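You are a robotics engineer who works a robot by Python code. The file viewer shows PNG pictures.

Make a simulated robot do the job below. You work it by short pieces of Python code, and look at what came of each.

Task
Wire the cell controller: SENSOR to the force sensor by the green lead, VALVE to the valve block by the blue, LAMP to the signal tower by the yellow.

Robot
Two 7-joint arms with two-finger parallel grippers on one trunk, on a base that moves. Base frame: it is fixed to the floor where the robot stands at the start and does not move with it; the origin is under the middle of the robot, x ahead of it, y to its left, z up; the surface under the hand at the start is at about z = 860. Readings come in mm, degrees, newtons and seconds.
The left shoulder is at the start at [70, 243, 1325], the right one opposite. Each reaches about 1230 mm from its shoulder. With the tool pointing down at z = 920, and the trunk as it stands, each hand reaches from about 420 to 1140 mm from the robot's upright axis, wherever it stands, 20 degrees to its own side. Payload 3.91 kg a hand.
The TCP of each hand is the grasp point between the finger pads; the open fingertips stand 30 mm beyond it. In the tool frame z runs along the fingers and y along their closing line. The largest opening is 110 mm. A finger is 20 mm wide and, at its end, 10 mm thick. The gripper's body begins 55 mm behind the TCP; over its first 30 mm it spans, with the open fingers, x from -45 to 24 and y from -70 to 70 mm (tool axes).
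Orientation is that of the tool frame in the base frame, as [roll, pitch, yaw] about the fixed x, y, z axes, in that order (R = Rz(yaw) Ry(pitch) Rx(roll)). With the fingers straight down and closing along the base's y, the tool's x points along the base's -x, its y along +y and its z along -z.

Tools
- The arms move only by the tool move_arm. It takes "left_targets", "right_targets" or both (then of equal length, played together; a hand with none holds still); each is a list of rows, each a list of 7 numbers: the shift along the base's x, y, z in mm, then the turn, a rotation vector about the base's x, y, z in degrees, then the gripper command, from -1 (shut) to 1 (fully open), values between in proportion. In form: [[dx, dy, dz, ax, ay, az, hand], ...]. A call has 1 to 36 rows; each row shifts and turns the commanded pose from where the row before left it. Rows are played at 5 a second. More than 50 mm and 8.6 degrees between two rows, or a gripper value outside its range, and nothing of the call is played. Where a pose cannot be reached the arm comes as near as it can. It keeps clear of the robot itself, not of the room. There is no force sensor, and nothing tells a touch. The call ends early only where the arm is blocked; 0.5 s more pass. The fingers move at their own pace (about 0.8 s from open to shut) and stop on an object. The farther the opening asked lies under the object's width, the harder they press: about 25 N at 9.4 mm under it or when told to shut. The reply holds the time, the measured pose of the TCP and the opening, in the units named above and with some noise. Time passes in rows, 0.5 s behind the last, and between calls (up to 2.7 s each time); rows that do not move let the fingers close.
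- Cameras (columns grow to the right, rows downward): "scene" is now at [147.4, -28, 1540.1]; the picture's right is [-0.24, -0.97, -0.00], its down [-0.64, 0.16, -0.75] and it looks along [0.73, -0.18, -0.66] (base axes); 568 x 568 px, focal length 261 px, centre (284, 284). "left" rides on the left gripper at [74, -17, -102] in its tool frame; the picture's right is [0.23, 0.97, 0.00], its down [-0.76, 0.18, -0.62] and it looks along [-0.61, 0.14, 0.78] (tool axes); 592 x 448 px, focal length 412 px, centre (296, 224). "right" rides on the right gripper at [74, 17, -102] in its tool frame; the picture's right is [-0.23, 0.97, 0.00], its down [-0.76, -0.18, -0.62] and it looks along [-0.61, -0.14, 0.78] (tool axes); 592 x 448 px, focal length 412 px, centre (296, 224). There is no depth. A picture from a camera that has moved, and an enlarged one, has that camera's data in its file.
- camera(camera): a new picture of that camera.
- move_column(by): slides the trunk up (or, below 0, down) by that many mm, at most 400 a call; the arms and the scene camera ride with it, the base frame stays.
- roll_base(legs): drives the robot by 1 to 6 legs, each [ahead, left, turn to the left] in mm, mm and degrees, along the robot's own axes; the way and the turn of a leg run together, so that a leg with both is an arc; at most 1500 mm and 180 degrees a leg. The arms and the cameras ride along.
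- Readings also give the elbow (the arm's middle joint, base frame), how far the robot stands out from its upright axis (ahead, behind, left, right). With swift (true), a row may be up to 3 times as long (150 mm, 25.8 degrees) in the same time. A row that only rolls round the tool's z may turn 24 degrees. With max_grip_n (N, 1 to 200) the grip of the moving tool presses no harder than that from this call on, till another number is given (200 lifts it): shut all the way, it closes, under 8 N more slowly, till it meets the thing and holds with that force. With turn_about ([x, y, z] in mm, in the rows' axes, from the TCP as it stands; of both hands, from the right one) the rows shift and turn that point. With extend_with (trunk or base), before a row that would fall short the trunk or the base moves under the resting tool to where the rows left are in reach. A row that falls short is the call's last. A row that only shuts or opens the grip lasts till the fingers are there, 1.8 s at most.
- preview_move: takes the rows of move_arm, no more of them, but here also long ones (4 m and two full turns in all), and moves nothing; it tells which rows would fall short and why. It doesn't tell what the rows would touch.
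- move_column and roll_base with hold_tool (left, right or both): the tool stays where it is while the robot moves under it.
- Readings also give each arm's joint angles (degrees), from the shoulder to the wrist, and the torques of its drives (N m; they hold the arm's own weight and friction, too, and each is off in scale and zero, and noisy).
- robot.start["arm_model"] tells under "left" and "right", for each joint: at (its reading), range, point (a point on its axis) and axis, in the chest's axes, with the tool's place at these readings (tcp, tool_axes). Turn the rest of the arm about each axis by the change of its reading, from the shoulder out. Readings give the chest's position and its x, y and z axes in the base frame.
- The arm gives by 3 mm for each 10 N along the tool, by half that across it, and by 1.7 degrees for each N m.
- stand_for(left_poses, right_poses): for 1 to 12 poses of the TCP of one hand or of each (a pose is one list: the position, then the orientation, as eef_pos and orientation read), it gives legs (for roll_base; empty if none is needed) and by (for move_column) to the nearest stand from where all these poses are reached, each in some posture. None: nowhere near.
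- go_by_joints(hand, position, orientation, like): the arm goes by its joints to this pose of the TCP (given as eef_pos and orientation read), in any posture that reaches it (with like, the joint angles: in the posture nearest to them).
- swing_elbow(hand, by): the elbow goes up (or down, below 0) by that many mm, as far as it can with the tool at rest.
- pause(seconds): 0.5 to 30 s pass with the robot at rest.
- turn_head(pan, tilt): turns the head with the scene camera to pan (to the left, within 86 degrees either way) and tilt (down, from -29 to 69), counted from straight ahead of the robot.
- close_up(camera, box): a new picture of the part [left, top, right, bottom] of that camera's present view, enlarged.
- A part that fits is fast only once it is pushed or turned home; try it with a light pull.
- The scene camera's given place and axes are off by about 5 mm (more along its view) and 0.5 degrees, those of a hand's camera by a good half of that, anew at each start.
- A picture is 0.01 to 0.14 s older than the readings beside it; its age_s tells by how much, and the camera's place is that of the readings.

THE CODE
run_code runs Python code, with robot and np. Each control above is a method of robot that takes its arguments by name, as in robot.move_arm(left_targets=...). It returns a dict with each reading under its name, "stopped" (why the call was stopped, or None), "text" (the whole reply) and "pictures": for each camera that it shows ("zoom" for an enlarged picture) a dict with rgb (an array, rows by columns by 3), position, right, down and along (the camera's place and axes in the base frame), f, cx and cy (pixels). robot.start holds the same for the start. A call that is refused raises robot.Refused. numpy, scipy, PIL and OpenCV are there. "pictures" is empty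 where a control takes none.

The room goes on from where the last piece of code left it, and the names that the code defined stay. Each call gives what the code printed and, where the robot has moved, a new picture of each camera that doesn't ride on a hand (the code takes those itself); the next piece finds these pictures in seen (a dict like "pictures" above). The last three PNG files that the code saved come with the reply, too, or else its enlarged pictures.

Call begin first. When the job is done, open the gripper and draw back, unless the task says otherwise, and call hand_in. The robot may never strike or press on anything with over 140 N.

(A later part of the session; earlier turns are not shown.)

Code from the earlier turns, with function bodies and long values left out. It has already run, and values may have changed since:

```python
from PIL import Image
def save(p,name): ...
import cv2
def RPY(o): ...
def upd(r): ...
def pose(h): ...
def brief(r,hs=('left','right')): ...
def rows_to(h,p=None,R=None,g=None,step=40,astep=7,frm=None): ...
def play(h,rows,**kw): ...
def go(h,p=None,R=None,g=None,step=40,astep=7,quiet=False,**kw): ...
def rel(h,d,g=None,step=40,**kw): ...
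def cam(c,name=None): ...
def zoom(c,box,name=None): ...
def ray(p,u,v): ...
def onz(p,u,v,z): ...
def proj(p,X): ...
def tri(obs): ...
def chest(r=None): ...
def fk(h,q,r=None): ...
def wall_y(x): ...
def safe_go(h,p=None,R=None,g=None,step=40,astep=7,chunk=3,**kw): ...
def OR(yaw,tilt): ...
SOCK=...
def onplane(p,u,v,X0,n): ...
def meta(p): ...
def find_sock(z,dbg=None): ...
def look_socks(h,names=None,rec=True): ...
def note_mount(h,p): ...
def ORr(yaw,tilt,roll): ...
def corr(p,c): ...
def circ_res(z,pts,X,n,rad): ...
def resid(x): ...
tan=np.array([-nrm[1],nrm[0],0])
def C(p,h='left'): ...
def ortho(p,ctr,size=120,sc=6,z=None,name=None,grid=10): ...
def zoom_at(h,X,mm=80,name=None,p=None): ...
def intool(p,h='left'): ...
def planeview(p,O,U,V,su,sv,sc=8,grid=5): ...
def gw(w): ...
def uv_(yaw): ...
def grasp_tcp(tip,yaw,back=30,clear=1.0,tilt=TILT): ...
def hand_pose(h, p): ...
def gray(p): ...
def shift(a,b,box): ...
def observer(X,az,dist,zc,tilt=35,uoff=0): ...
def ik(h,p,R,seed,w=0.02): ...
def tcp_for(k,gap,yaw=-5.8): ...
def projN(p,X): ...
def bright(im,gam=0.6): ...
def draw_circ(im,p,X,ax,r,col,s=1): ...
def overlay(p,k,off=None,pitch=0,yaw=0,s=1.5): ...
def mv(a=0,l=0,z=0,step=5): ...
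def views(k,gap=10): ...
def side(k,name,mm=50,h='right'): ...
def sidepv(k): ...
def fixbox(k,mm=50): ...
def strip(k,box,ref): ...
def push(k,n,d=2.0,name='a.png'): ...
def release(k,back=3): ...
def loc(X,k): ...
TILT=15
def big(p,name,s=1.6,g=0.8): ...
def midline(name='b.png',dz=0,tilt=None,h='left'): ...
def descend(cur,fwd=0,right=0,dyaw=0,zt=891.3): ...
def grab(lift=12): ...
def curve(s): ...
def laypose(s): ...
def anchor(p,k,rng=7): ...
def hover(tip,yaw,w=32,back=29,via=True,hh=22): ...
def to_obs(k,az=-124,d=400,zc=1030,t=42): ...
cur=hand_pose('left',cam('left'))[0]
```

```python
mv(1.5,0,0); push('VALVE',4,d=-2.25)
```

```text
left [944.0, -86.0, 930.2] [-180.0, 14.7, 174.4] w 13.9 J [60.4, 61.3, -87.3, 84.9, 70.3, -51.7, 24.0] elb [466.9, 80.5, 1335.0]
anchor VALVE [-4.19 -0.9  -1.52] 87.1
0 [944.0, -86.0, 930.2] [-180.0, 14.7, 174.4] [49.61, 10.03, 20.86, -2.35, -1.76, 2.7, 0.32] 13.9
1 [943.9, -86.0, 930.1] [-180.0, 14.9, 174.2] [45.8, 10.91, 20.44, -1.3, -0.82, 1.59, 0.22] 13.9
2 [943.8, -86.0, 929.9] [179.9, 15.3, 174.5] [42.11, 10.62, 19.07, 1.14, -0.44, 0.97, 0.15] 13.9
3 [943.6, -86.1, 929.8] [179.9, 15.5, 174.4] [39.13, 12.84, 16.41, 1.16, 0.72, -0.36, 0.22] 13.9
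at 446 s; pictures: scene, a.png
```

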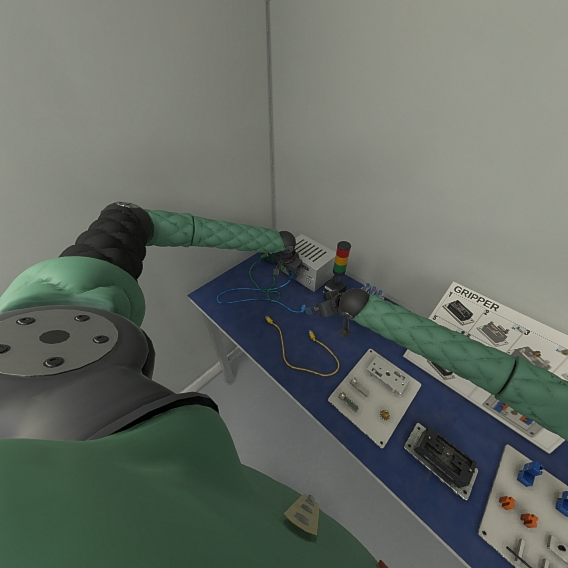

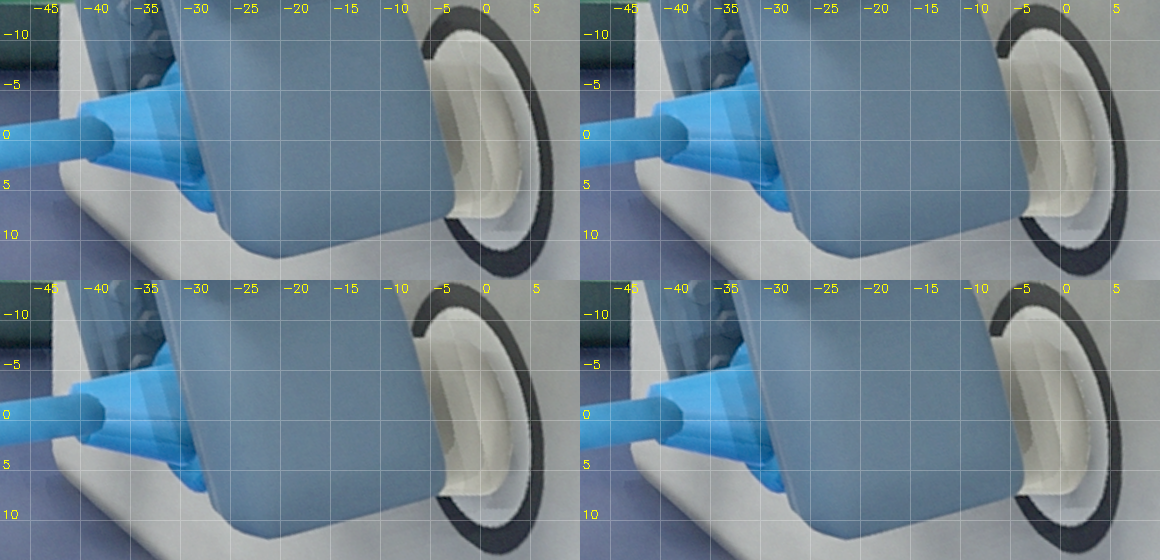

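```python
release('VALVE')
r=safe_go('right',[780,-400,1090],None,chunk=10)
r=safe_go('right',[740,-660,1130],None,chunk=10)
sc=C(cam('scene'),'scene'); print('board',onz(sc,403,355,861),onz(sc,500,419,861))
r=safe_go('left',[860,-110,1020],None,chunk=10)
cur=hover([880.8,-199.6],16.8)
```

```text
left [943.7, -86.1, 929.9] [-180.0, 15.4, 174.4] w 13.9 J [60.1, 61.6, -87.1, 85.5, 69.4, -51.3, 24.7] elb [465.9, 81.4, 1334.9]
left [943.7, -86.1, 929.9] [-180.0, 15.4, 174.4] w 13.9 J [60.0, 61.6, -87.0, 85.6, 69.4, -51.3, 24.7] elb [462.2, 81.4, 1335.0]
left [925.2, -85.6, 996.0] [-180.0, 15.2, 174.5] w 37.7 J [62.2, 66.3, -84.7, 92.8, 70.0, -56.2, 26.0] elb [435.0, 104.0, 1363.1]
[924.9, -83.8, 996.8] [-179.9, 15.2, 174.5] [38.63, 12.34, 18.77, 1.02, 0.07, 0.21, 0.19] 37.7
right [779.8, -399.0, 1090.0] [-179.9, 42.3, -116.8] w 110.3 J [65.8, 20.7, -91.5, 111.0, 41.4, -52.2, 36.1] elb [684.7, -1016.1, 1260.9]
right [741.1, -660.0, 1129.6] [-179.9, 42.4, -116.8] w 110.3 J [68.7, 51.0, -92.7, 129.7, 50.3, -44.0, 24.9] elb [554.7, -1258.0, 1339.5]
board [ 890.1  -604.82  861.  ] [ 859.82 -904.67  861.  ]
left [859.1, -110.4, 1020.5] [-180.0, 15.2, 174.5] w 37.7 J [62.1, 71.8, -85.6, 103.9, 66.9, -57.3, 32.6] elb [394.3, 124.9, 1385.3]
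T [ 846.79 -209.87  892.37]
left [848.7, -210.5, 1002.2] [-179.8, 15.4, -163.4] w 32.0 J [60.5, 64.7, -86.0, 109.2, 54.8, -66.4, 69.0] elb [444.3, 97.4, 1350.3]
left [846.7, -208.9, 914.6] [179.7, 14.9, -162.9] w 32.0 J [56.1, 61.3, -88.3, 103.3, 50.6, -61.2, 70.7] elb [457.2, 79.3, 1313.3]
[ 846.79 -208.91  915.14]
at 459 s; pictures: scene, a.png, c.png, b.png
```

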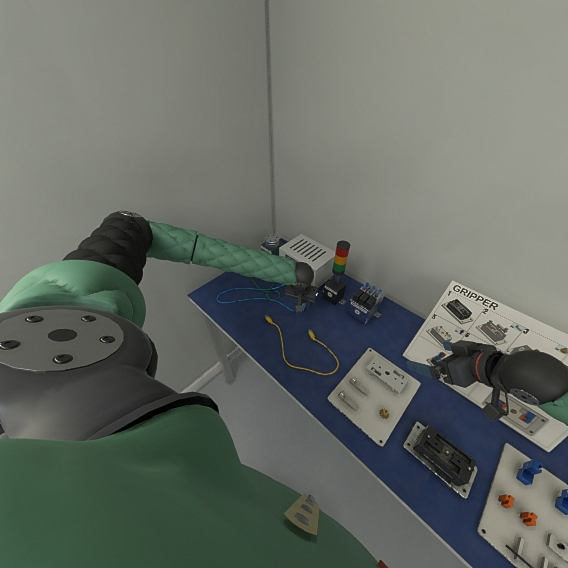

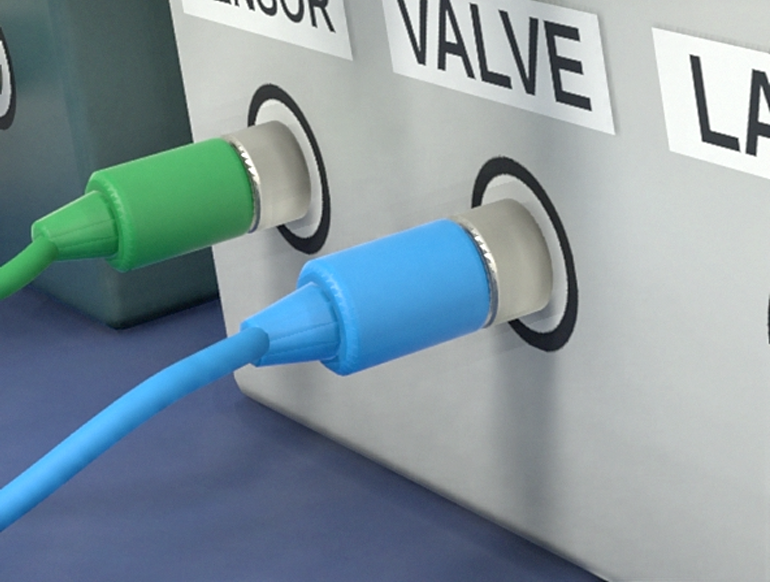

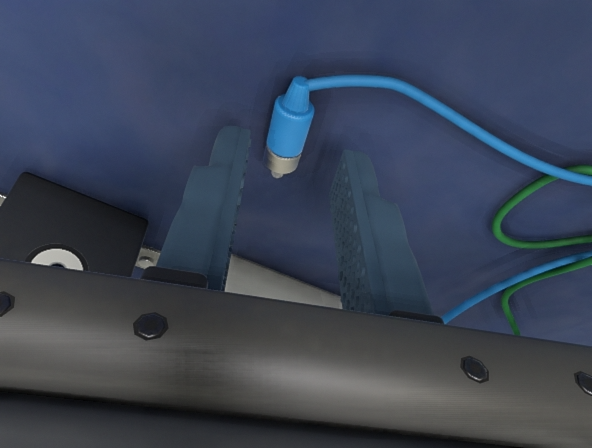

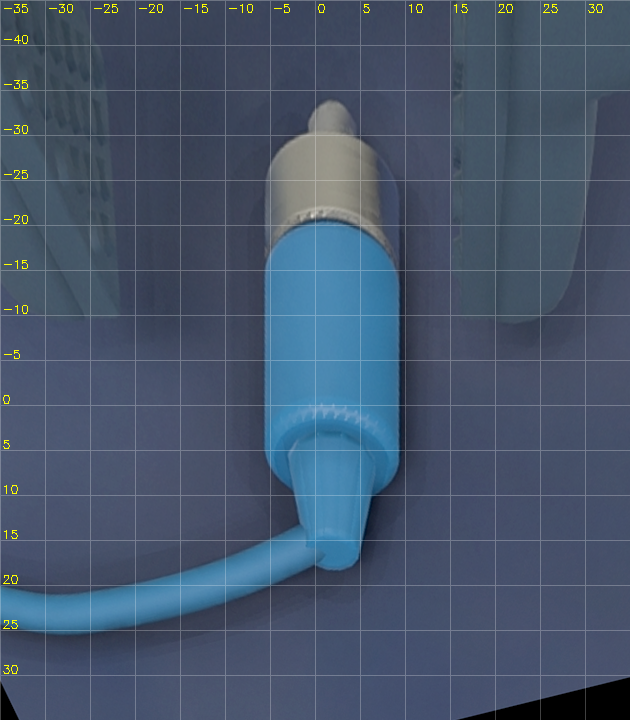

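```python
descend(cur,fwd=-1.6,right=1.7)
ok=grab()
if ok:
    r=safe_go('left',[855,-240,935],OR(-5.8,TILT),step=10,astep=5,chunk=10)
    r=safe_go('left',[860,-310,935],OR(-5.8,TILT),step=10,astep=5,chunk=10)
    big(zoom('scene',[205,225,385,405]),'b.png',1.5)
```

```text
left [845.7, -211.4, 894.5] [179.8, 14.9, -162.9] w 32.0 J [54.8, 60.2, -88.4, 101.8, 49.5, -60.0, 71.0] elb [459.0, 76.2, 1303.2]
left [846.9, -210.8, 891.5] [179.7, 14.9, -162.9] w 31.5 J [54.5, 60.1, -88.4, 101.5, 49.3, -59.8, 71.0] elb [455.9, 77.1, 1297.5]
at [ 845.94 -210.91  891.48]
left [845.0, -213.3, 891.5] [179.7, 14.7, -163.5] w 13.6 J [54.6, 60.0, -88.4, 101.4, 49.6, -59.7, 70.4] elb [457.8, 72.2, 1301.5]
left [844.7, -212.2, 904.1] [179.6, 14.7, -163.5] w 13.6 J [55.0, 60.6, -88.0, 102.4, 50.2, -60.7, 70.2] elb [457.4, 76.9, 1303.5]
w 13.6
left [856.4, -240.0, 933.7] [-179.7, 15.2, 174.5] w 13.6 J [58.7, 60.9, -89.7, 104.2, 55.1, -56.8, 48.0] elb [462.5, 77.6, 1324.5]
left [859.8, -311.5, 935.6] [180.0, 14.8, 174.1] w 13.6 J [58.9, 55.5, -89.6, 105.1, 52.5, -61.1, 53.2] elb [501.0, 50.3, 1304.8]
at 469 s; pictures: scene, a.png, b.png
```

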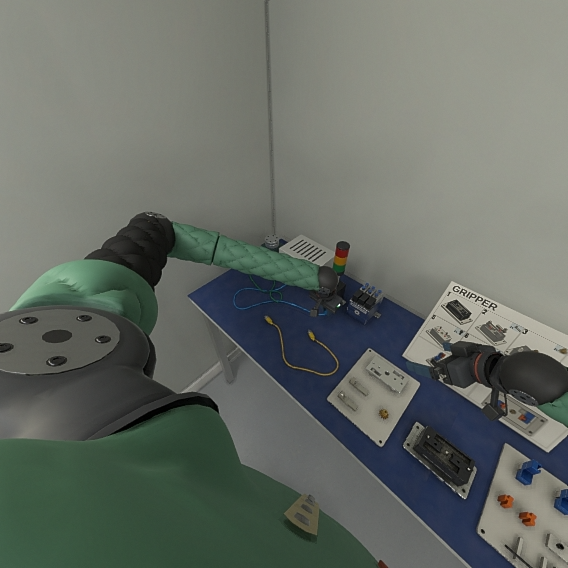

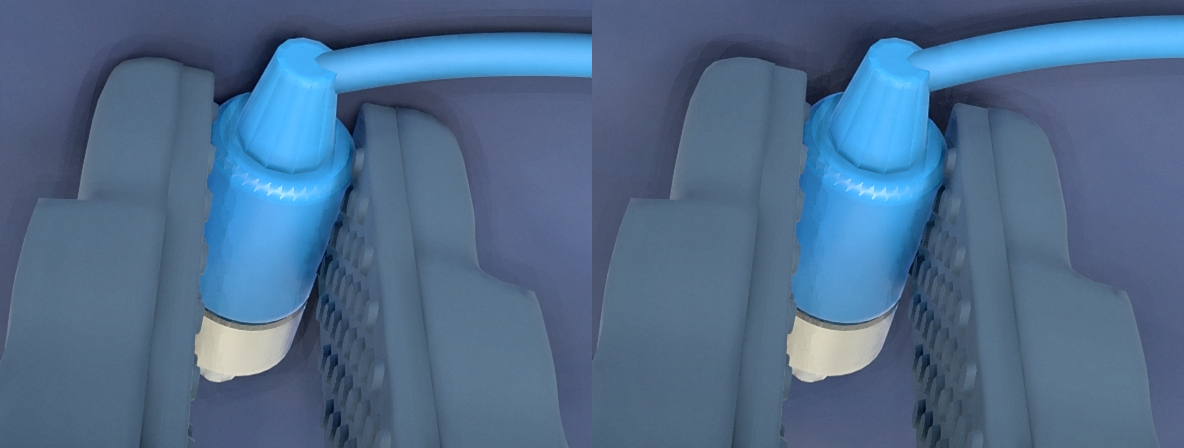

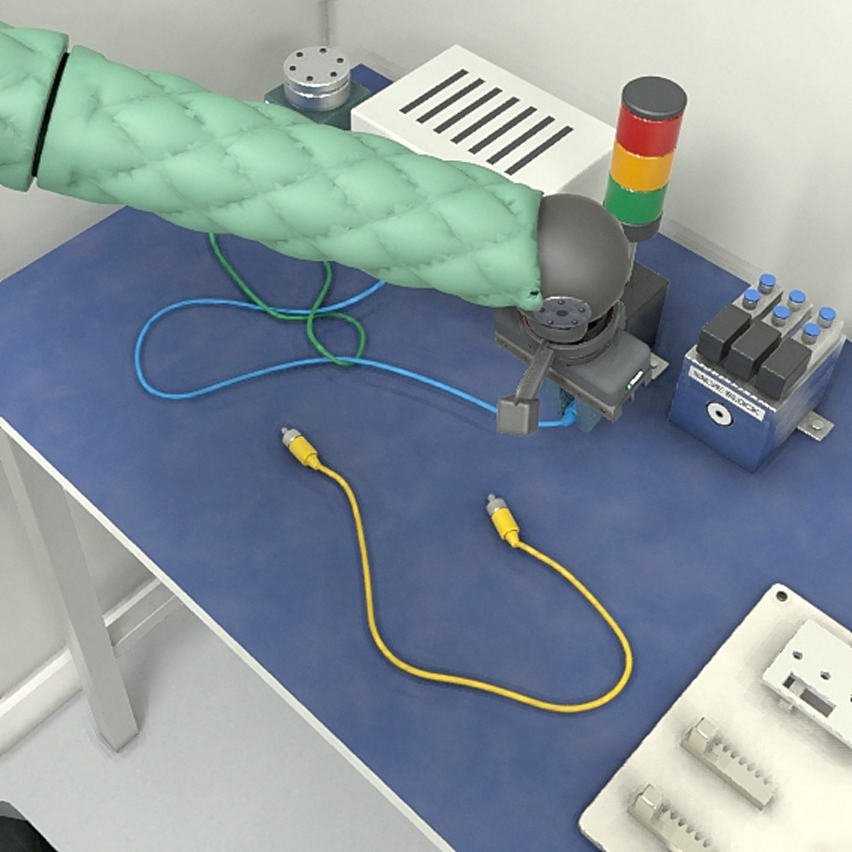

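```python
r=safe_go('left',[850,-440,935],OR(-5.8,TILT),step=10,astep=5,chunk=15)
r=safe_go('left',tcp_for('VB',45),OR(-5.8,TILT),step=10,astep=5,chunk=15)
big(zoom('scene',[205,225,385,405]),'d.png',1.5)
T,R,yaw,uv=observer(SOCK['VB'],-127,400,1030,42); print(T,yaw,T+R.apply([0,-70,30]),T+R.apply([-24,-70,-55]))
r=safe_go('right',T,R,step=20,chunk=30)
r=safe_go('left',tcp_for('VB',20),OR(-5.8,TILT),step=12); upd(robot.pause(seconds=0.5))
cur=hand_pose('left',cam('left'))[0]
rel('left',tcp_for('VB',8)+[0,0,1]-cur,step=5)
a,b=views('VB',7)
Image.open('d.png').save('c.png')
```

```text
left [850.0, -440.0, 935.3] [179.9, 15.4, 174.0] w 13.6 J [58.6, 45.7, -89.9, 106.9, 47.1, -68.0, 63.6] elb [555.0, -14.3, 1268.4]
left [857.7, -390.0, 925.9] [-179.9, 14.9, 174.3] w 13.6 J [58.5, 48.9, -90.2, 105.1, 49.1, -64.7, 59.8] elb [538.2, 9.0, 1278.5]
[ 774.36 -622.09 1003.3 ] 60.0 [ 845.02 -639.71  981.  ] [ 825.5  -673.52 1060.23]
right [773.1, -622.8, 1002.8] [-179.9, 41.7, -119.9] w 110.3 J [59.1, 43.2, -93.7, 117.6, 38.7, -40.3, 28.3] elb [568.8, -1206.9, 1262.1]
left [884.8, -396.1, 925.8] [-179.9, 14.9, 174.3] w 13.6 J [59.1, 47.0, -89.4, 101.9, 50.5, -64.6, 58.0] elb [552.7, -3.4, 1275.6]
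left [895.4, -396.8, 928.0] [-179.8, 14.9, 174.3] w 13.6 J [59.3, 46.4, -89.1, 100.5, 51.2, -64.5, 56.9] elb [556.5, -9.9, 1278.4]
anchor VB [-2.82  1.63 -1.59] 117.6
anchor VB [ 0.28  0.83 -0.19] 66.5
at 480 s; pictures: scene, a.png, b.png, c.png
```

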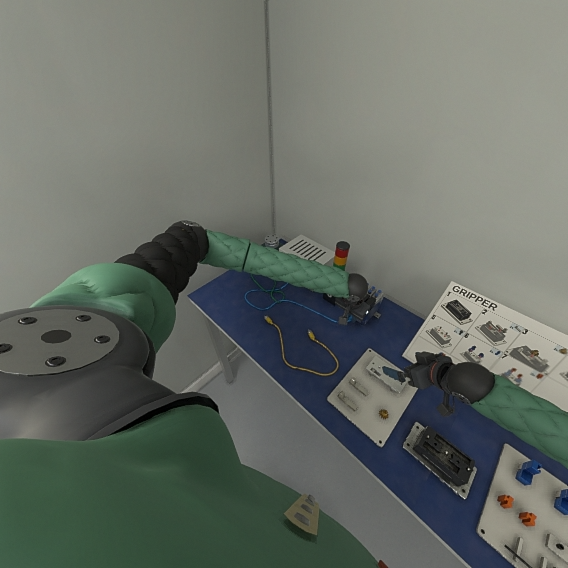

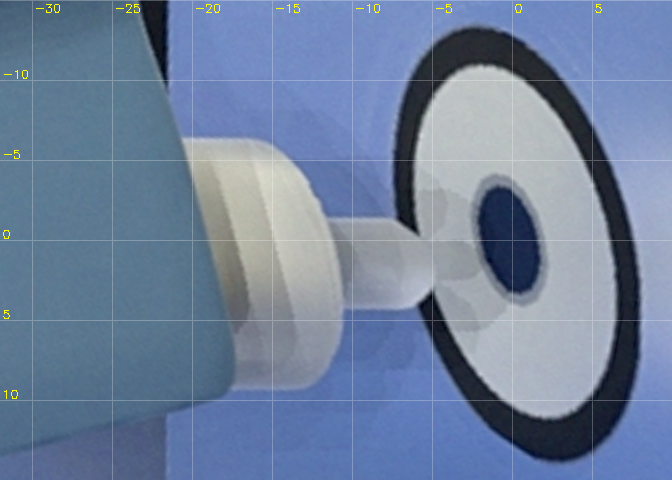

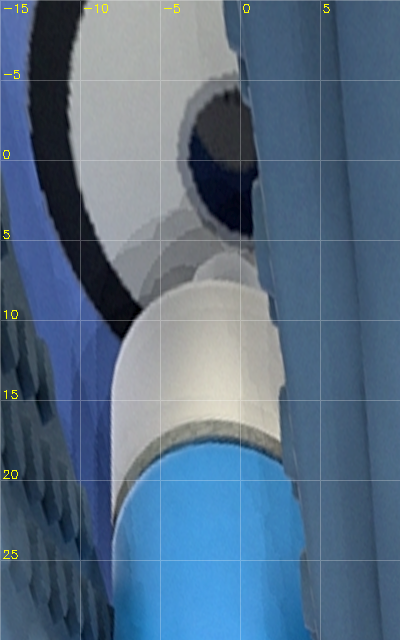

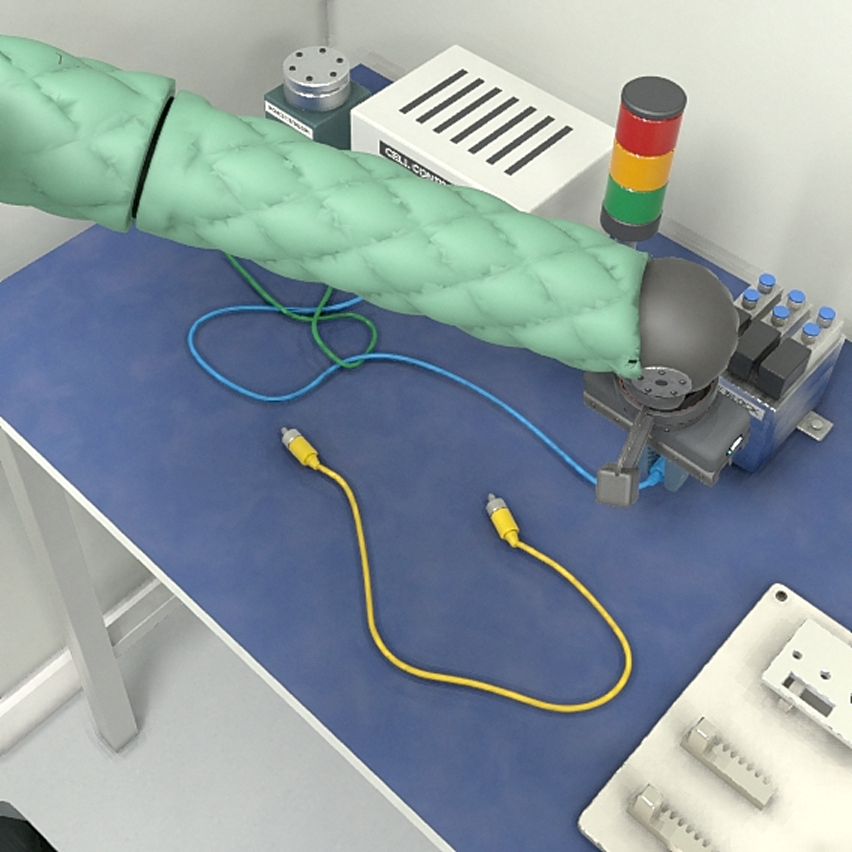

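```python
mv(3,-0.6,1.7,step=2); a,b=views('VB',2.5)
z=zoom_at('right',SOCK['VB']+[-20,0,60],150); Image.fromarray(cv2.resize(bright(z['rgb'],0.8),None,fx=1.5,fy=1.5,interpolation=cv2.INTER_CUBIC)[::-1,::-1]).save('c.png')
```

```text
left [899.6, -398.1, 929.6] [-179.9, 14.9, 174.3] w 13.6 J [59.5, 46.1, -88.9, 100.2, 51.5, -64.7, 56.7] elb [559.4, -11.4, 1275.1]
anchor VB [-2.78  1.62 -1.6 ] 115.1
anchor VB [1.34 1.48 0.12] 65.1
at 481 s; pictures: scene, a.png, b.png, c.png
```

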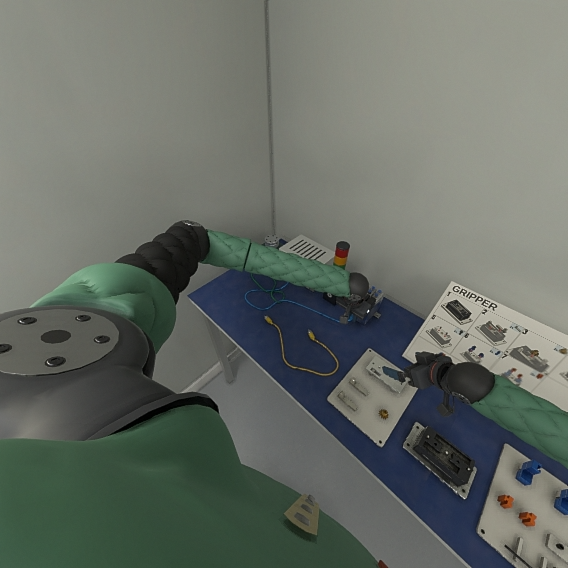

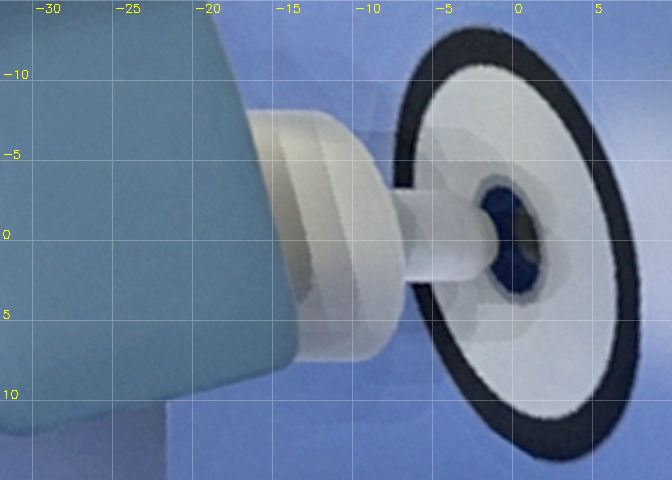

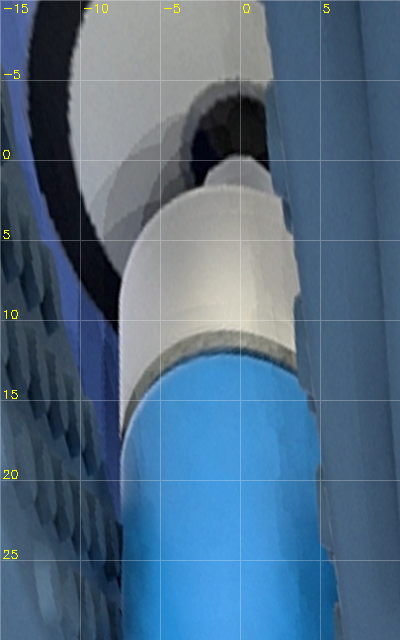

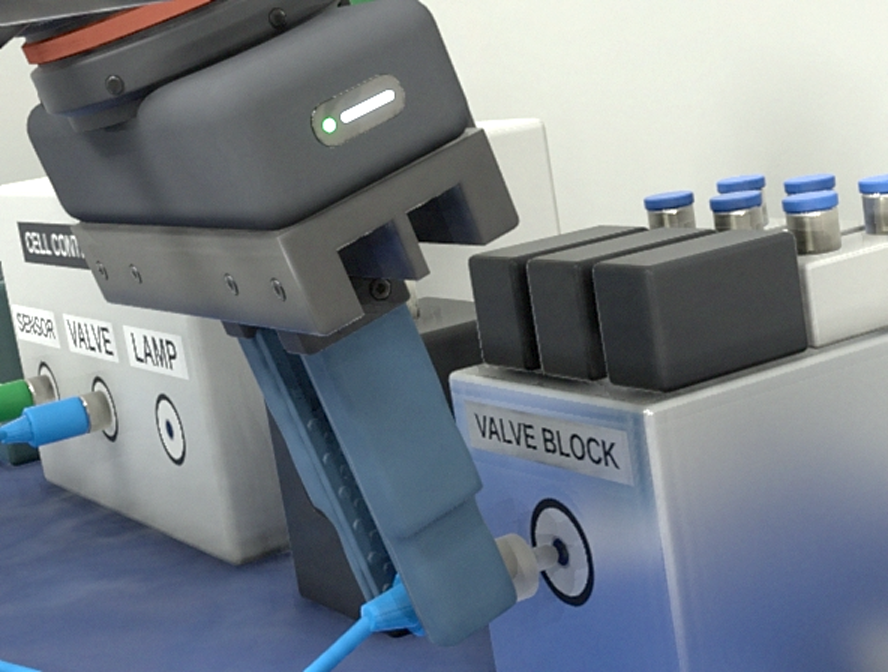

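```python
mv(0.5,0,-0.25); push('VB',8,d=2.0)
```

```text
left [898.5, -399.2, 928.2] [-179.9, 14.9, 174.3] w 13.6 J [59.5, 46.1, -88.9, 100.2, 51.4, -64.7, 56.8] elb [555.6, -12.5, 1274.4]
anchor VB [-2.81  1.65 -1.62] 115.2
0 [900.9, -398.5, 929.5] [-179.9, 14.8, 174.4] [46.99, 5.28, 17.22, 3.37, -0.05, 0.34, 0.02] 13.6
1 [902.1, -397.8, 929.4] [-179.9, 14.7, 174.6] [49.27, 4.05, 17.32, 2.65, -0.65, 0.68, 0.27] 13.6
2 [904.6, -398.3, 928.6] [180.0, 14.6, 174.6] [49.69, 4.07, 18.49, 3.35, -0.8, 0.85, 0.1] 13.6
3 [905.3, -398.2, 929.4] [179.8, 14.5, 174.4] [51.33, 5.38, 20.04, 0.15, -1.57, 1.19, 0.17] 13.6
4 [906.7, -398.4, 929.9] [179.7, 14.5, 174.5] [51.19, 5.0, 19.45, 1.67, -1.99, 1.41, 0.07] 13.6
5 [907.8, -398.8, 929.6] [179.7, 14.5, 174.4] [51.69, 6.13, 19.87, 0.46, -2.12, 1.03, 0.18] 13.6
6 [910.5, -399.6, 928.8] [179.6, 14.4, 174.3] [52.17, 6.92, 20.37, 0.77, -2.14, 1.24, 0.11] 13.6
7 [910.6, -399.6, 928.9] [179.5, 14.3, 174.3] [53.81, 4.29, 20.76, 0.1, -2.62, 1.47, 0.27] 13.6
at 488 s; pictures: scene, a.png
```

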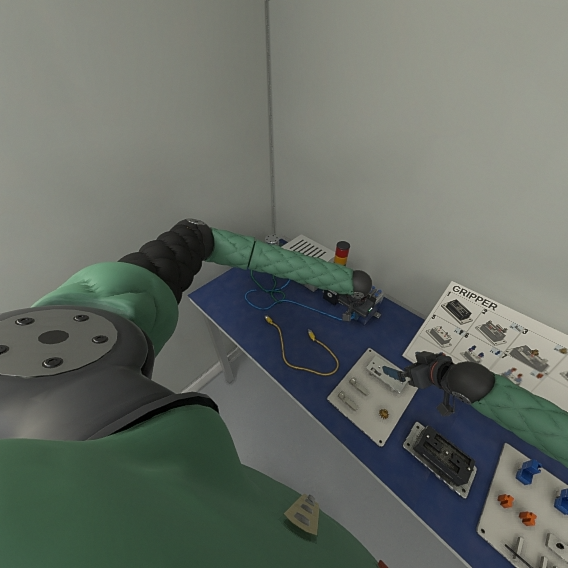

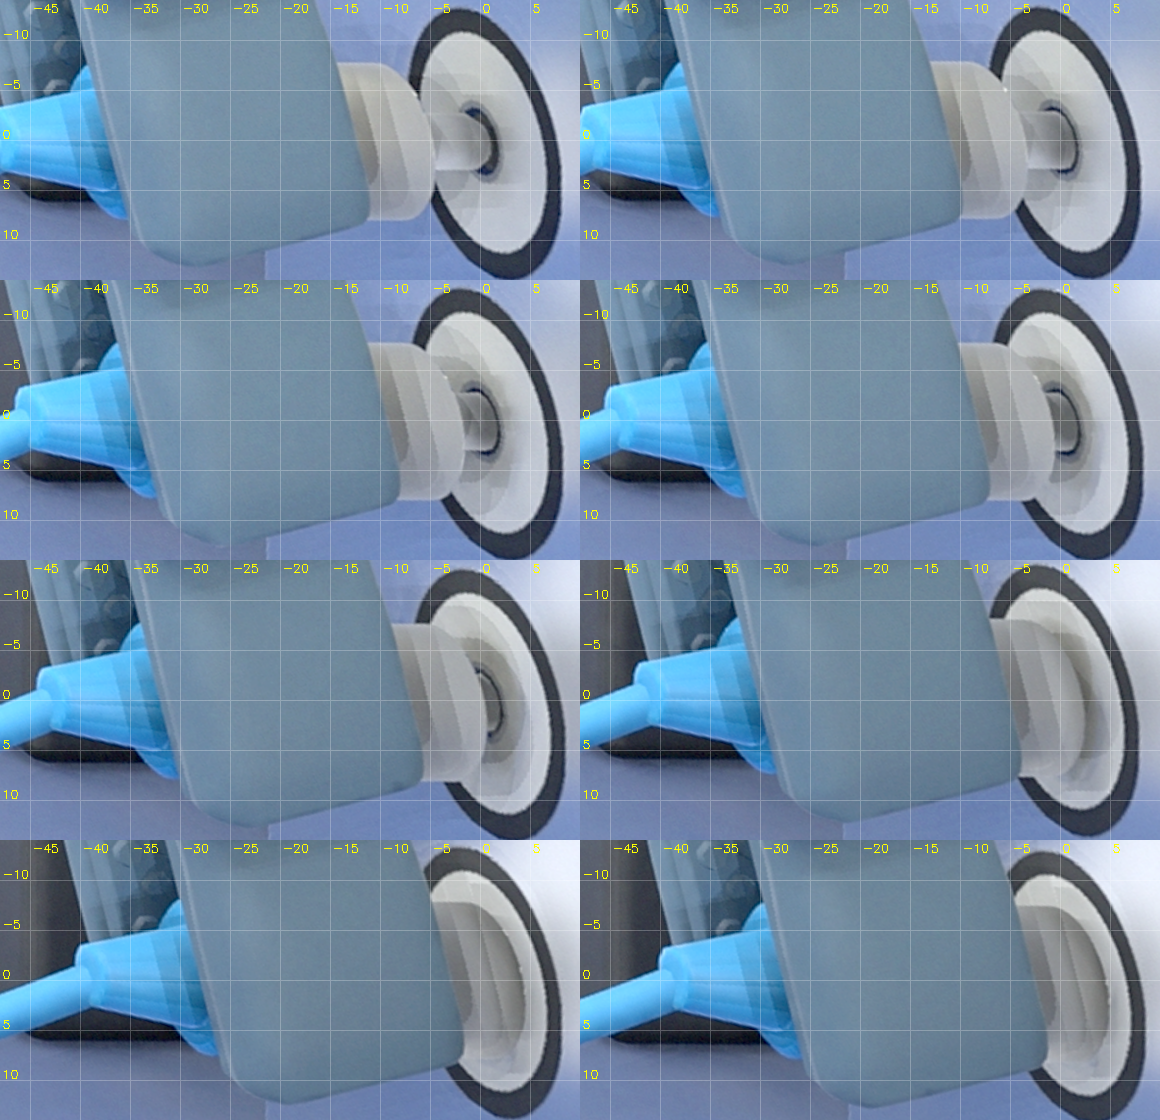

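```python
mv(1.0,0,0); push('VB',4,d=-2.25)
```

```text
left [910.6, -399.6, 928.9] [179.6, 14.2, 174.2] w 13.6 J [60.7, 45.0, -89.6, 98.2, 53.0, -64.8, 55.7] elb [565.9, -14.0, 1277.8]
anchor VB [-1.71  1.26 -1.54] 89.4
0 [910.6, -399.6, 928.8] [179.6, 14.3, 174.3] [53.44, 5.07, 20.52, -1.32, -2.94, 1.81, 0.32] 13.6
1 [910.5, -399.6, 928.8] [179.6, 14.4, 174.3] [49.87, 3.96, 19.59, 2.65, -1.42, 1.29, 0.12] 13.6
2 [910.4, -399.6, 928.6] [179.7, 14.6, 174.4] [48.98, 6.98, 17.28, 2.69, -0.59, 0.11, 0.18] 13.6
3 [910.2, -399.6, 928.4] [179.7, 15.0, 174.5] [42.48, 6.73, 15.15, 4.62, 0.97, -0.39, 0.32] 13.6
at 490 s; pictures: scene, a.png
```

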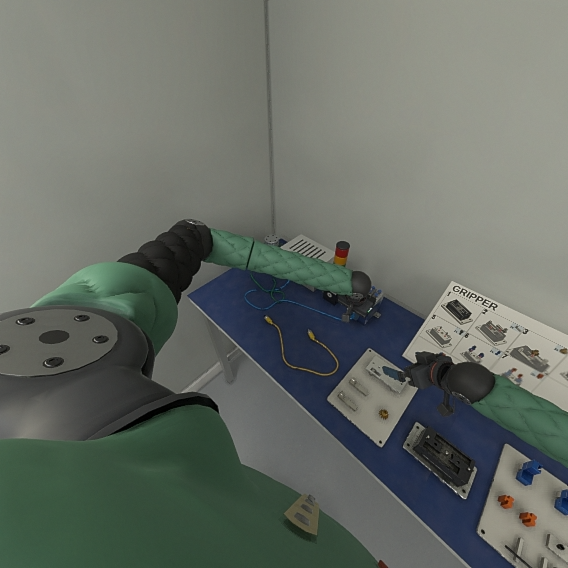

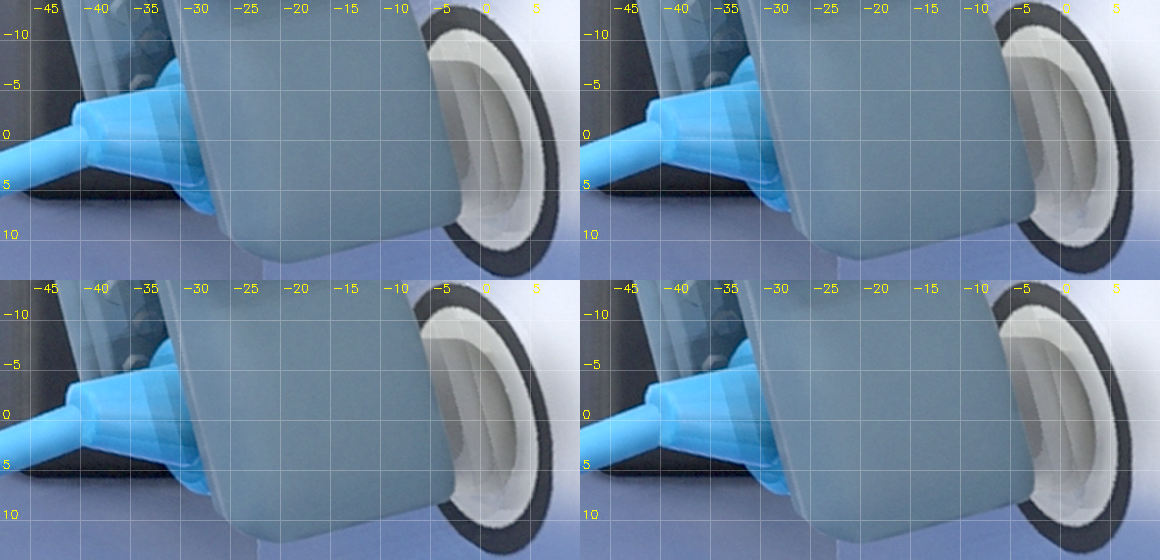

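```python
release('VB')
r=safe_go('right',[730,-660,1120],None,chunk=10)
r=safe_go('left',[820,-380,1030],None,chunk=10)
r=safe_go('left',[720,-225,1060],OR(0,-20),g=1,chunk=10); upd(robot.pause(seconds=0.5))
Q4=C(cam('left','b.png'))
ortho(Q4,[750,-225],size=280,sc=3.4,name='c.png',grid=20);
```

```text
left [910.4, -399.7, 928.6] [179.6, 14.8, 174.3] w 13.6 J [60.4, 45.2, -89.4, 98.6, 52.2, -64.8, 56.2] elb [566.7, -15.3, 1278.0]
left [910.4, -399.7, 928.6] [179.6, 14.8, 174.3] w 13.6 J [60.3, 45.3, -89.4, 98.7, 52.1, -64.8, 56.3] elb [565.5, -15.6, 1275.6]
left [893.8, -398.3, 997.2] [179.7, 14.7, 174.5] w 37.6 J [63.3, 48.5, -87.9, 105.7, 54.5, -69.5, 57.6] elb [555.3, 6.4, 1306.4]
[893.7, -396.5, 996.5] [179.7, 14.6, 174.5] [45.87, 5.44, 17.36, 4.38, -0.04, 0.06, 0.26] 37.6
right [727.9, -659.6, 1120.6] [-179.6, 41.8, -119.8] w 110.3 J [65.8, 50.8, -91.6, 131.2, 44.6, -47.0, 30.4] elb [549.1, -1254.5, 1326.5]
left [822.0, -380.3, 1029.6] [179.7, 14.7, 174.5] w 37.6 J [63.1, 54.9, -87.8, 116.7, 53.3, -72.2, 61.6] elb [516.9, 45.8, 1322.6]
left [719.6, -223.4, 1061.2] [-179.5, -20.0, 179.6] w 109.9 J [66.4, 67.9, -88.5, 114.4, 87.9, -88.4, 46.1] elb [430.1, 112.1, 1381.2]
at 499 s; pictures: scene, a.png, b.png, c.png
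```

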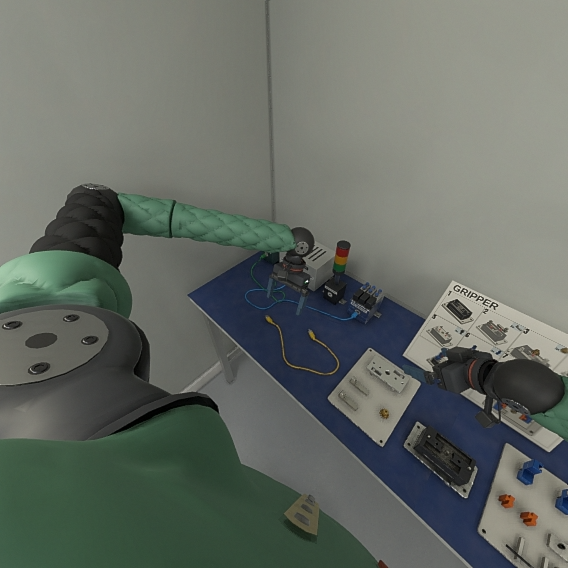

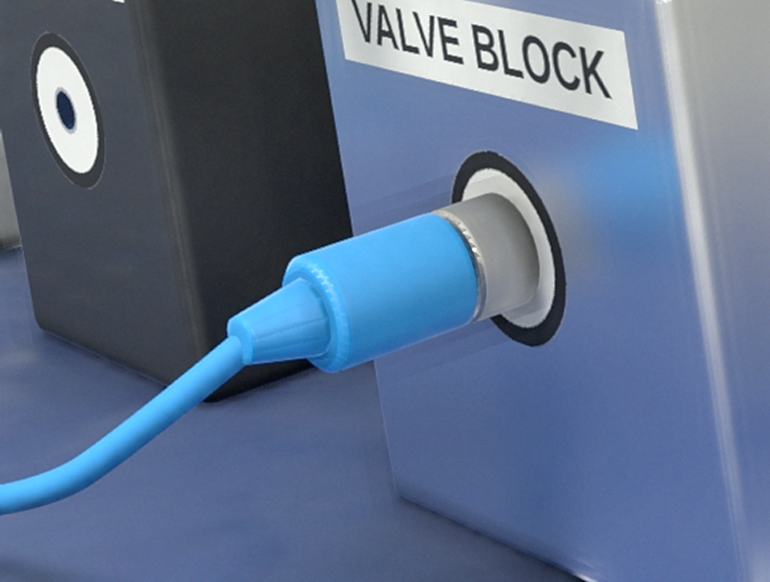

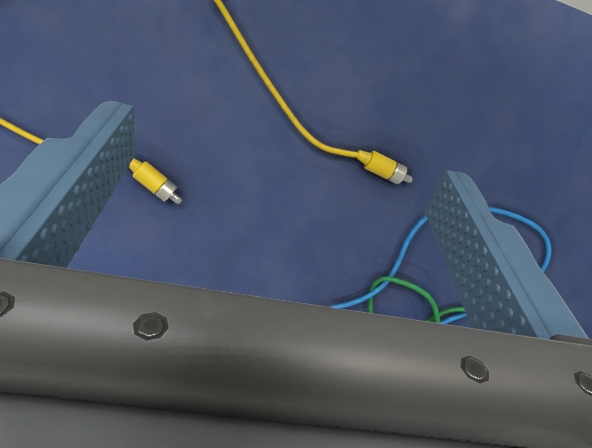

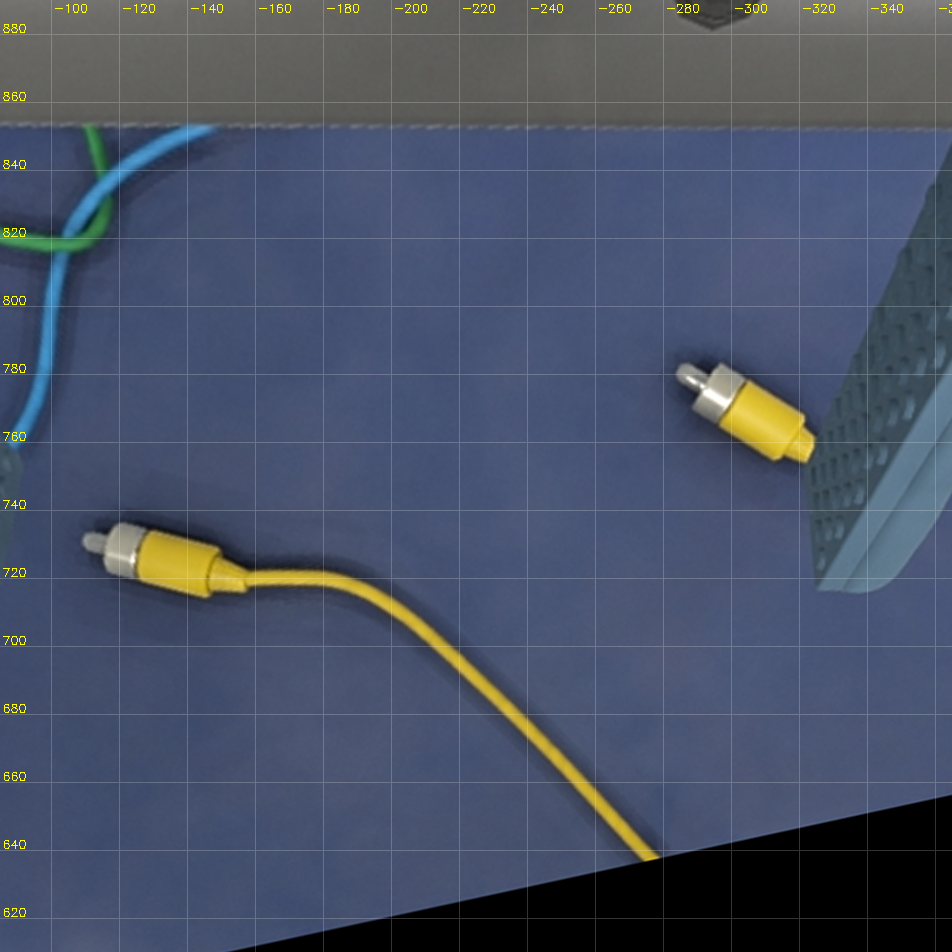

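```python
T=grasp_tcp([731,-109.5],75.8,back=29,tilt=TILT,clear=0)
print(robot.preview_move(left_targets=rows_to('left',T+[0,0,110],OR(75.8,TILT),step=100,astep=30)+[[0,0,-110,0,0,0,1]])['text'])
cur=hover([731,-109.5],75.8)
```

```text
every row is in reach
T [ 722.28 -143.94  892.37]
left [720.0, -145.3, 1001.7] [179.9, 14.9, -103.9] w 32.5 J [59.3, 73.6, -89.6, 118.6, 54.8, -78.1, 128.9] elb [372.5, 137.3, 1381.8]
left [722.9, -143.4, 912.9] [179.9, 15.0, -104.0] w 32.5 J [53.4, 69.4, -90.7, 111.9, 49.8, -72.4, 130.3] elb [391.2, 119.1, 1340.6]
[ 723.52 -143.11  913.35]
at 505 s; pictures: scene, c.png, b.png
```

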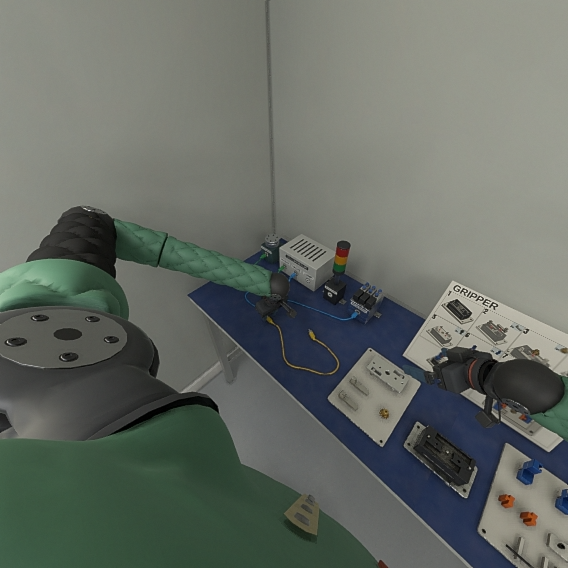

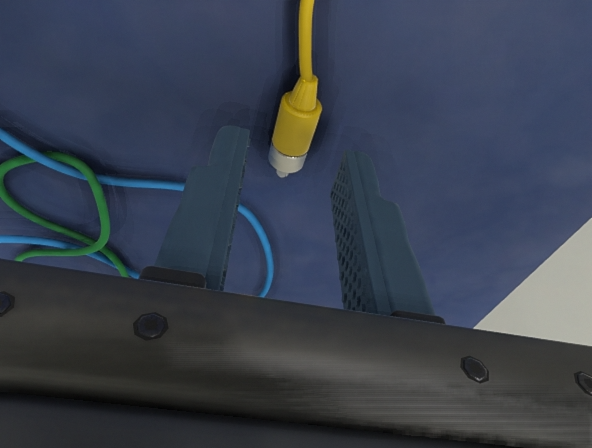

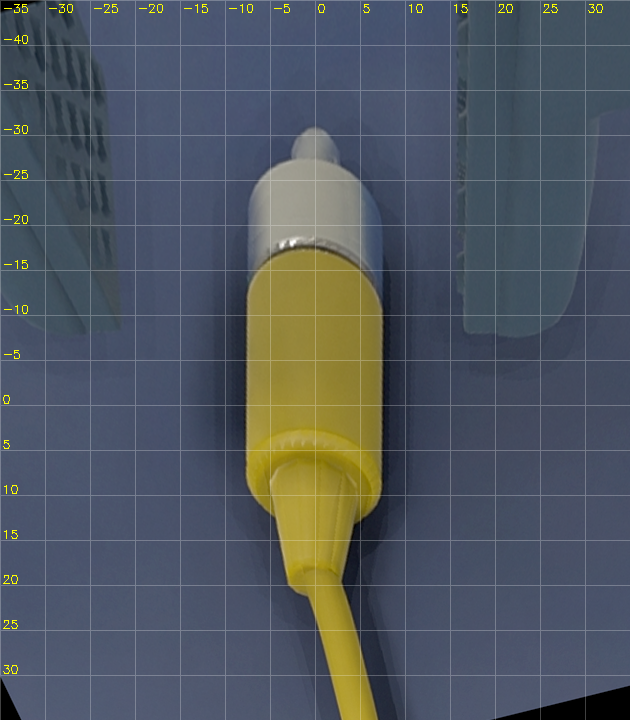

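```python
descend(cur,fwd=-4.5,right=-0.2)
ok=grab()
if ok:
    r=safe_go('left',[740,-145,960],OR(55,TILT),step=12,astep=5,chunk=10)
    r=safe_go('left',[840,-145,960],OR(-5.8,TILT),step=12,astep=5,chunk=15)
    r=safe_go('left',tcp_for('LAMP',45),OR(-5.8,TILT),step=10,astep=5,chunk=15)
    big(zoom('scene',[205,225,385,405]),'b.png',1.5)
```

```text
left [722.9, -148.2, 895.6] [179.9, 15.0, -104.0] w 32.5 J [52.8, 68.0, -91.8, 110.5, 48.7, -71.2, 131.2] elb [398.8, 111.0, 1333.5]
left [723.3, -148.0, 892.0] [179.9, 15.0, -104.0] w 32.5 J [52.5, 67.8, -91.8, 110.2, 48.5, -71.0, 131.2] elb [400.9, 110.4, 1332.4]
at [ 723.15 -147.53  892.62]
left [723.0, -148.2, 892.0] [179.9, 14.9, -104.3] w 13.7 J [52.5, 67.8, -91.7, 110.2, 48.5, -71.0, 130.9] elb [400.9, 110.4, 1332.4]
left [722.7, -147.9, 903.2] [179.9, 14.9, -104.3] w 13.7 J [52.8, 68.5, -91.2, 111.3, 49.0, -71.8, 130.7] elb [394.4, 115.1, 1338.8]
w 13.7
left [740.1, -144.8, 959.8] [-179.8, 15.3, -124.9] w 13.7 J [57.7, 72.0, -91.9, 115.3, 49.0, -69.7, 110.4] elb [380.7, 127.6, 1368.9]
left [839.6, -146.2, 960.1] [179.9, 14.8, 174.5] w 13.7 J [63.7, 68.9, -94.4, 104.2, 61.4, -52.5, 40.0] elb [416.6, 118.9, 1373.4]
left [884.2, -146.6, 927.2] [-179.9, 15.5, 174.0] w 13.7 J [63.1, 63.9, -94.9, 96.4, 62.9, -49.6, 37.0] elb [452.7, 96.7, 1351.8]
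at 518 s; pictures: scene, a.png, b.png
```

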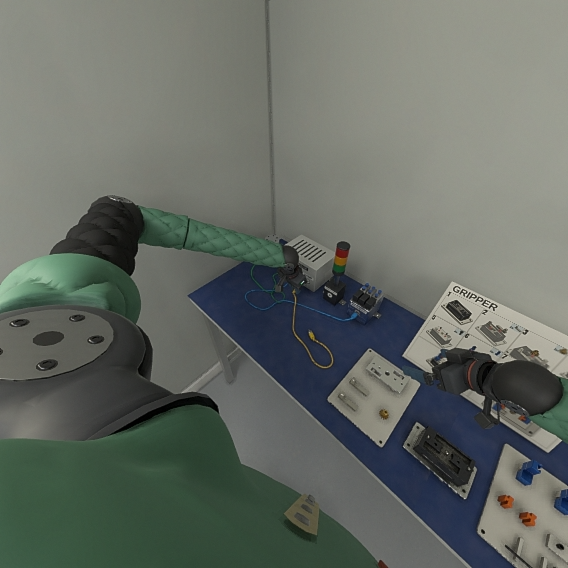

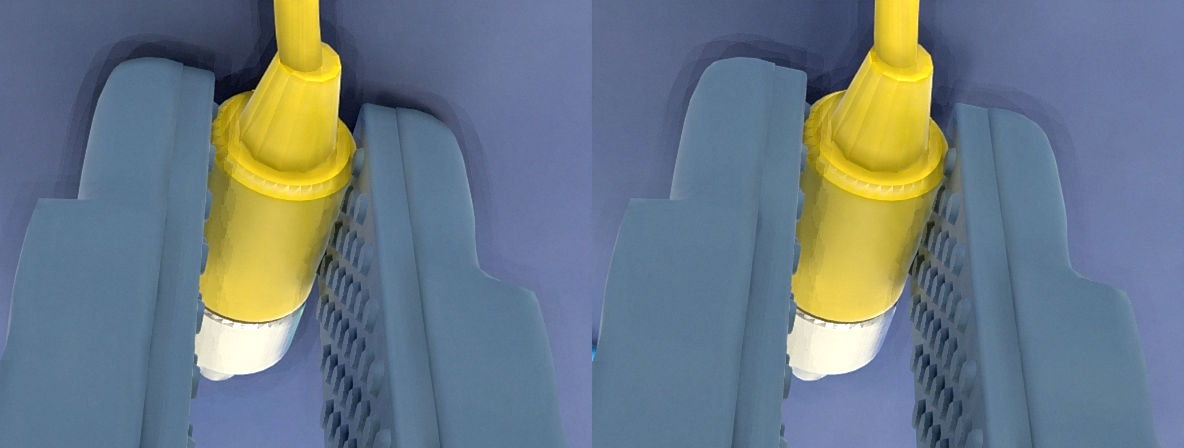

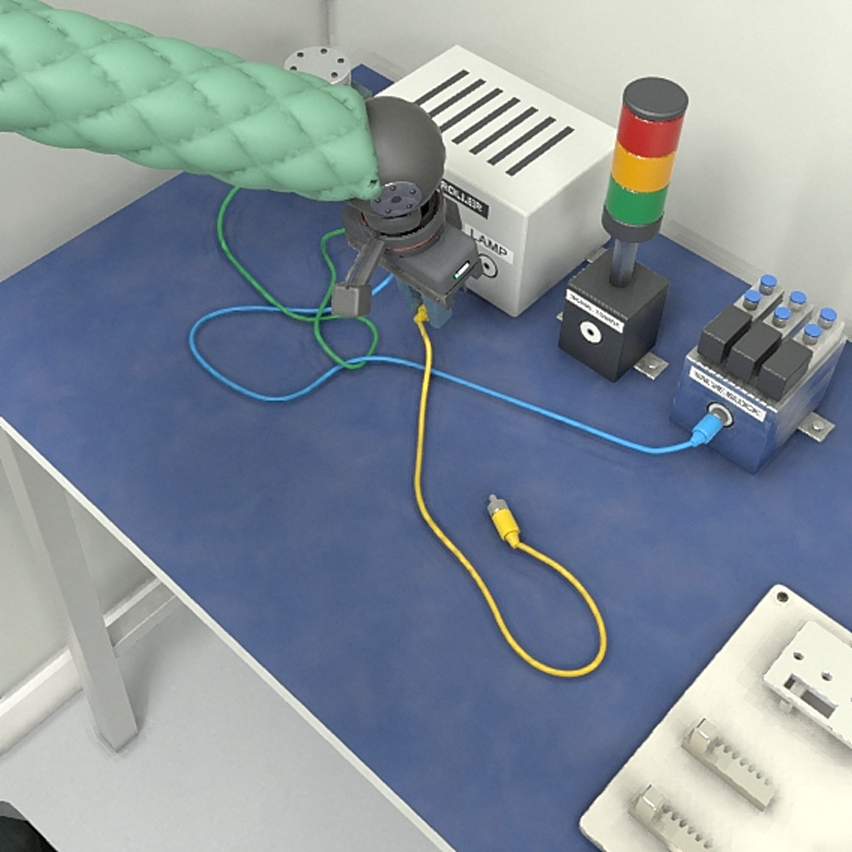

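```python
to_obs('LAMP')
r=safe_go('left',tcp_for('LAMP',20),OR(-5.8,TILT),step=12); upd(robot.pause(seconds=0.5))
cur=hand_pose('left',cam('left'))[0]
rel('left',tcp_for('LAMP',7.5)+[0,0,1.3]-0.5*tan-cur,step=5)
a,b=views('LAMP',6)
```

```text
[ 812.05 -383.76 1003.3 ] 63.0 tips [ 763.25 -336.37  981.  ] [ 879.08 -395.39  981.  ]
right [783.1, -433.4, 1081.8] [-179.7, 42.2, -117.2] w 110.3 J [64.9, 24.2, -91.4, 112.6, 41.0, -51.2, 34.9] elb [672.9, -1049.5, 1261.3]
right [810.9, -382.4, 1003.7] [-179.9, 41.9, -116.8] w 110.3 J [61.3, 17.8, -93.4, 100.8, 39.2, -45.7, 32.0] elb [671.1, -988.5, 1223.2]
left [909.4, -148.6, 927.4] [180.0, 15.0, 174.1] w 13.7 J [64.8, 61.6, -95.6, 93.5, 64.8, -50.5, 35.7] elb [473.3, 80.9, 1351.5]
left [923.4, -151.7, 929.0] [-179.9, 15.0, 174.1] w 13.7 J [65.1, 60.6, -95.2, 92.1, 65.5, -50.9, 35.0] elb [481.1, 75.8, 1351.3]
anchor LAMP [-2.96 -1.73 -1.59] 113.1
anchor LAMP [ 0.24  0.03 -0.24] 65.2
at 525 s; pictures: scene, a.png, b.png, c.png
```

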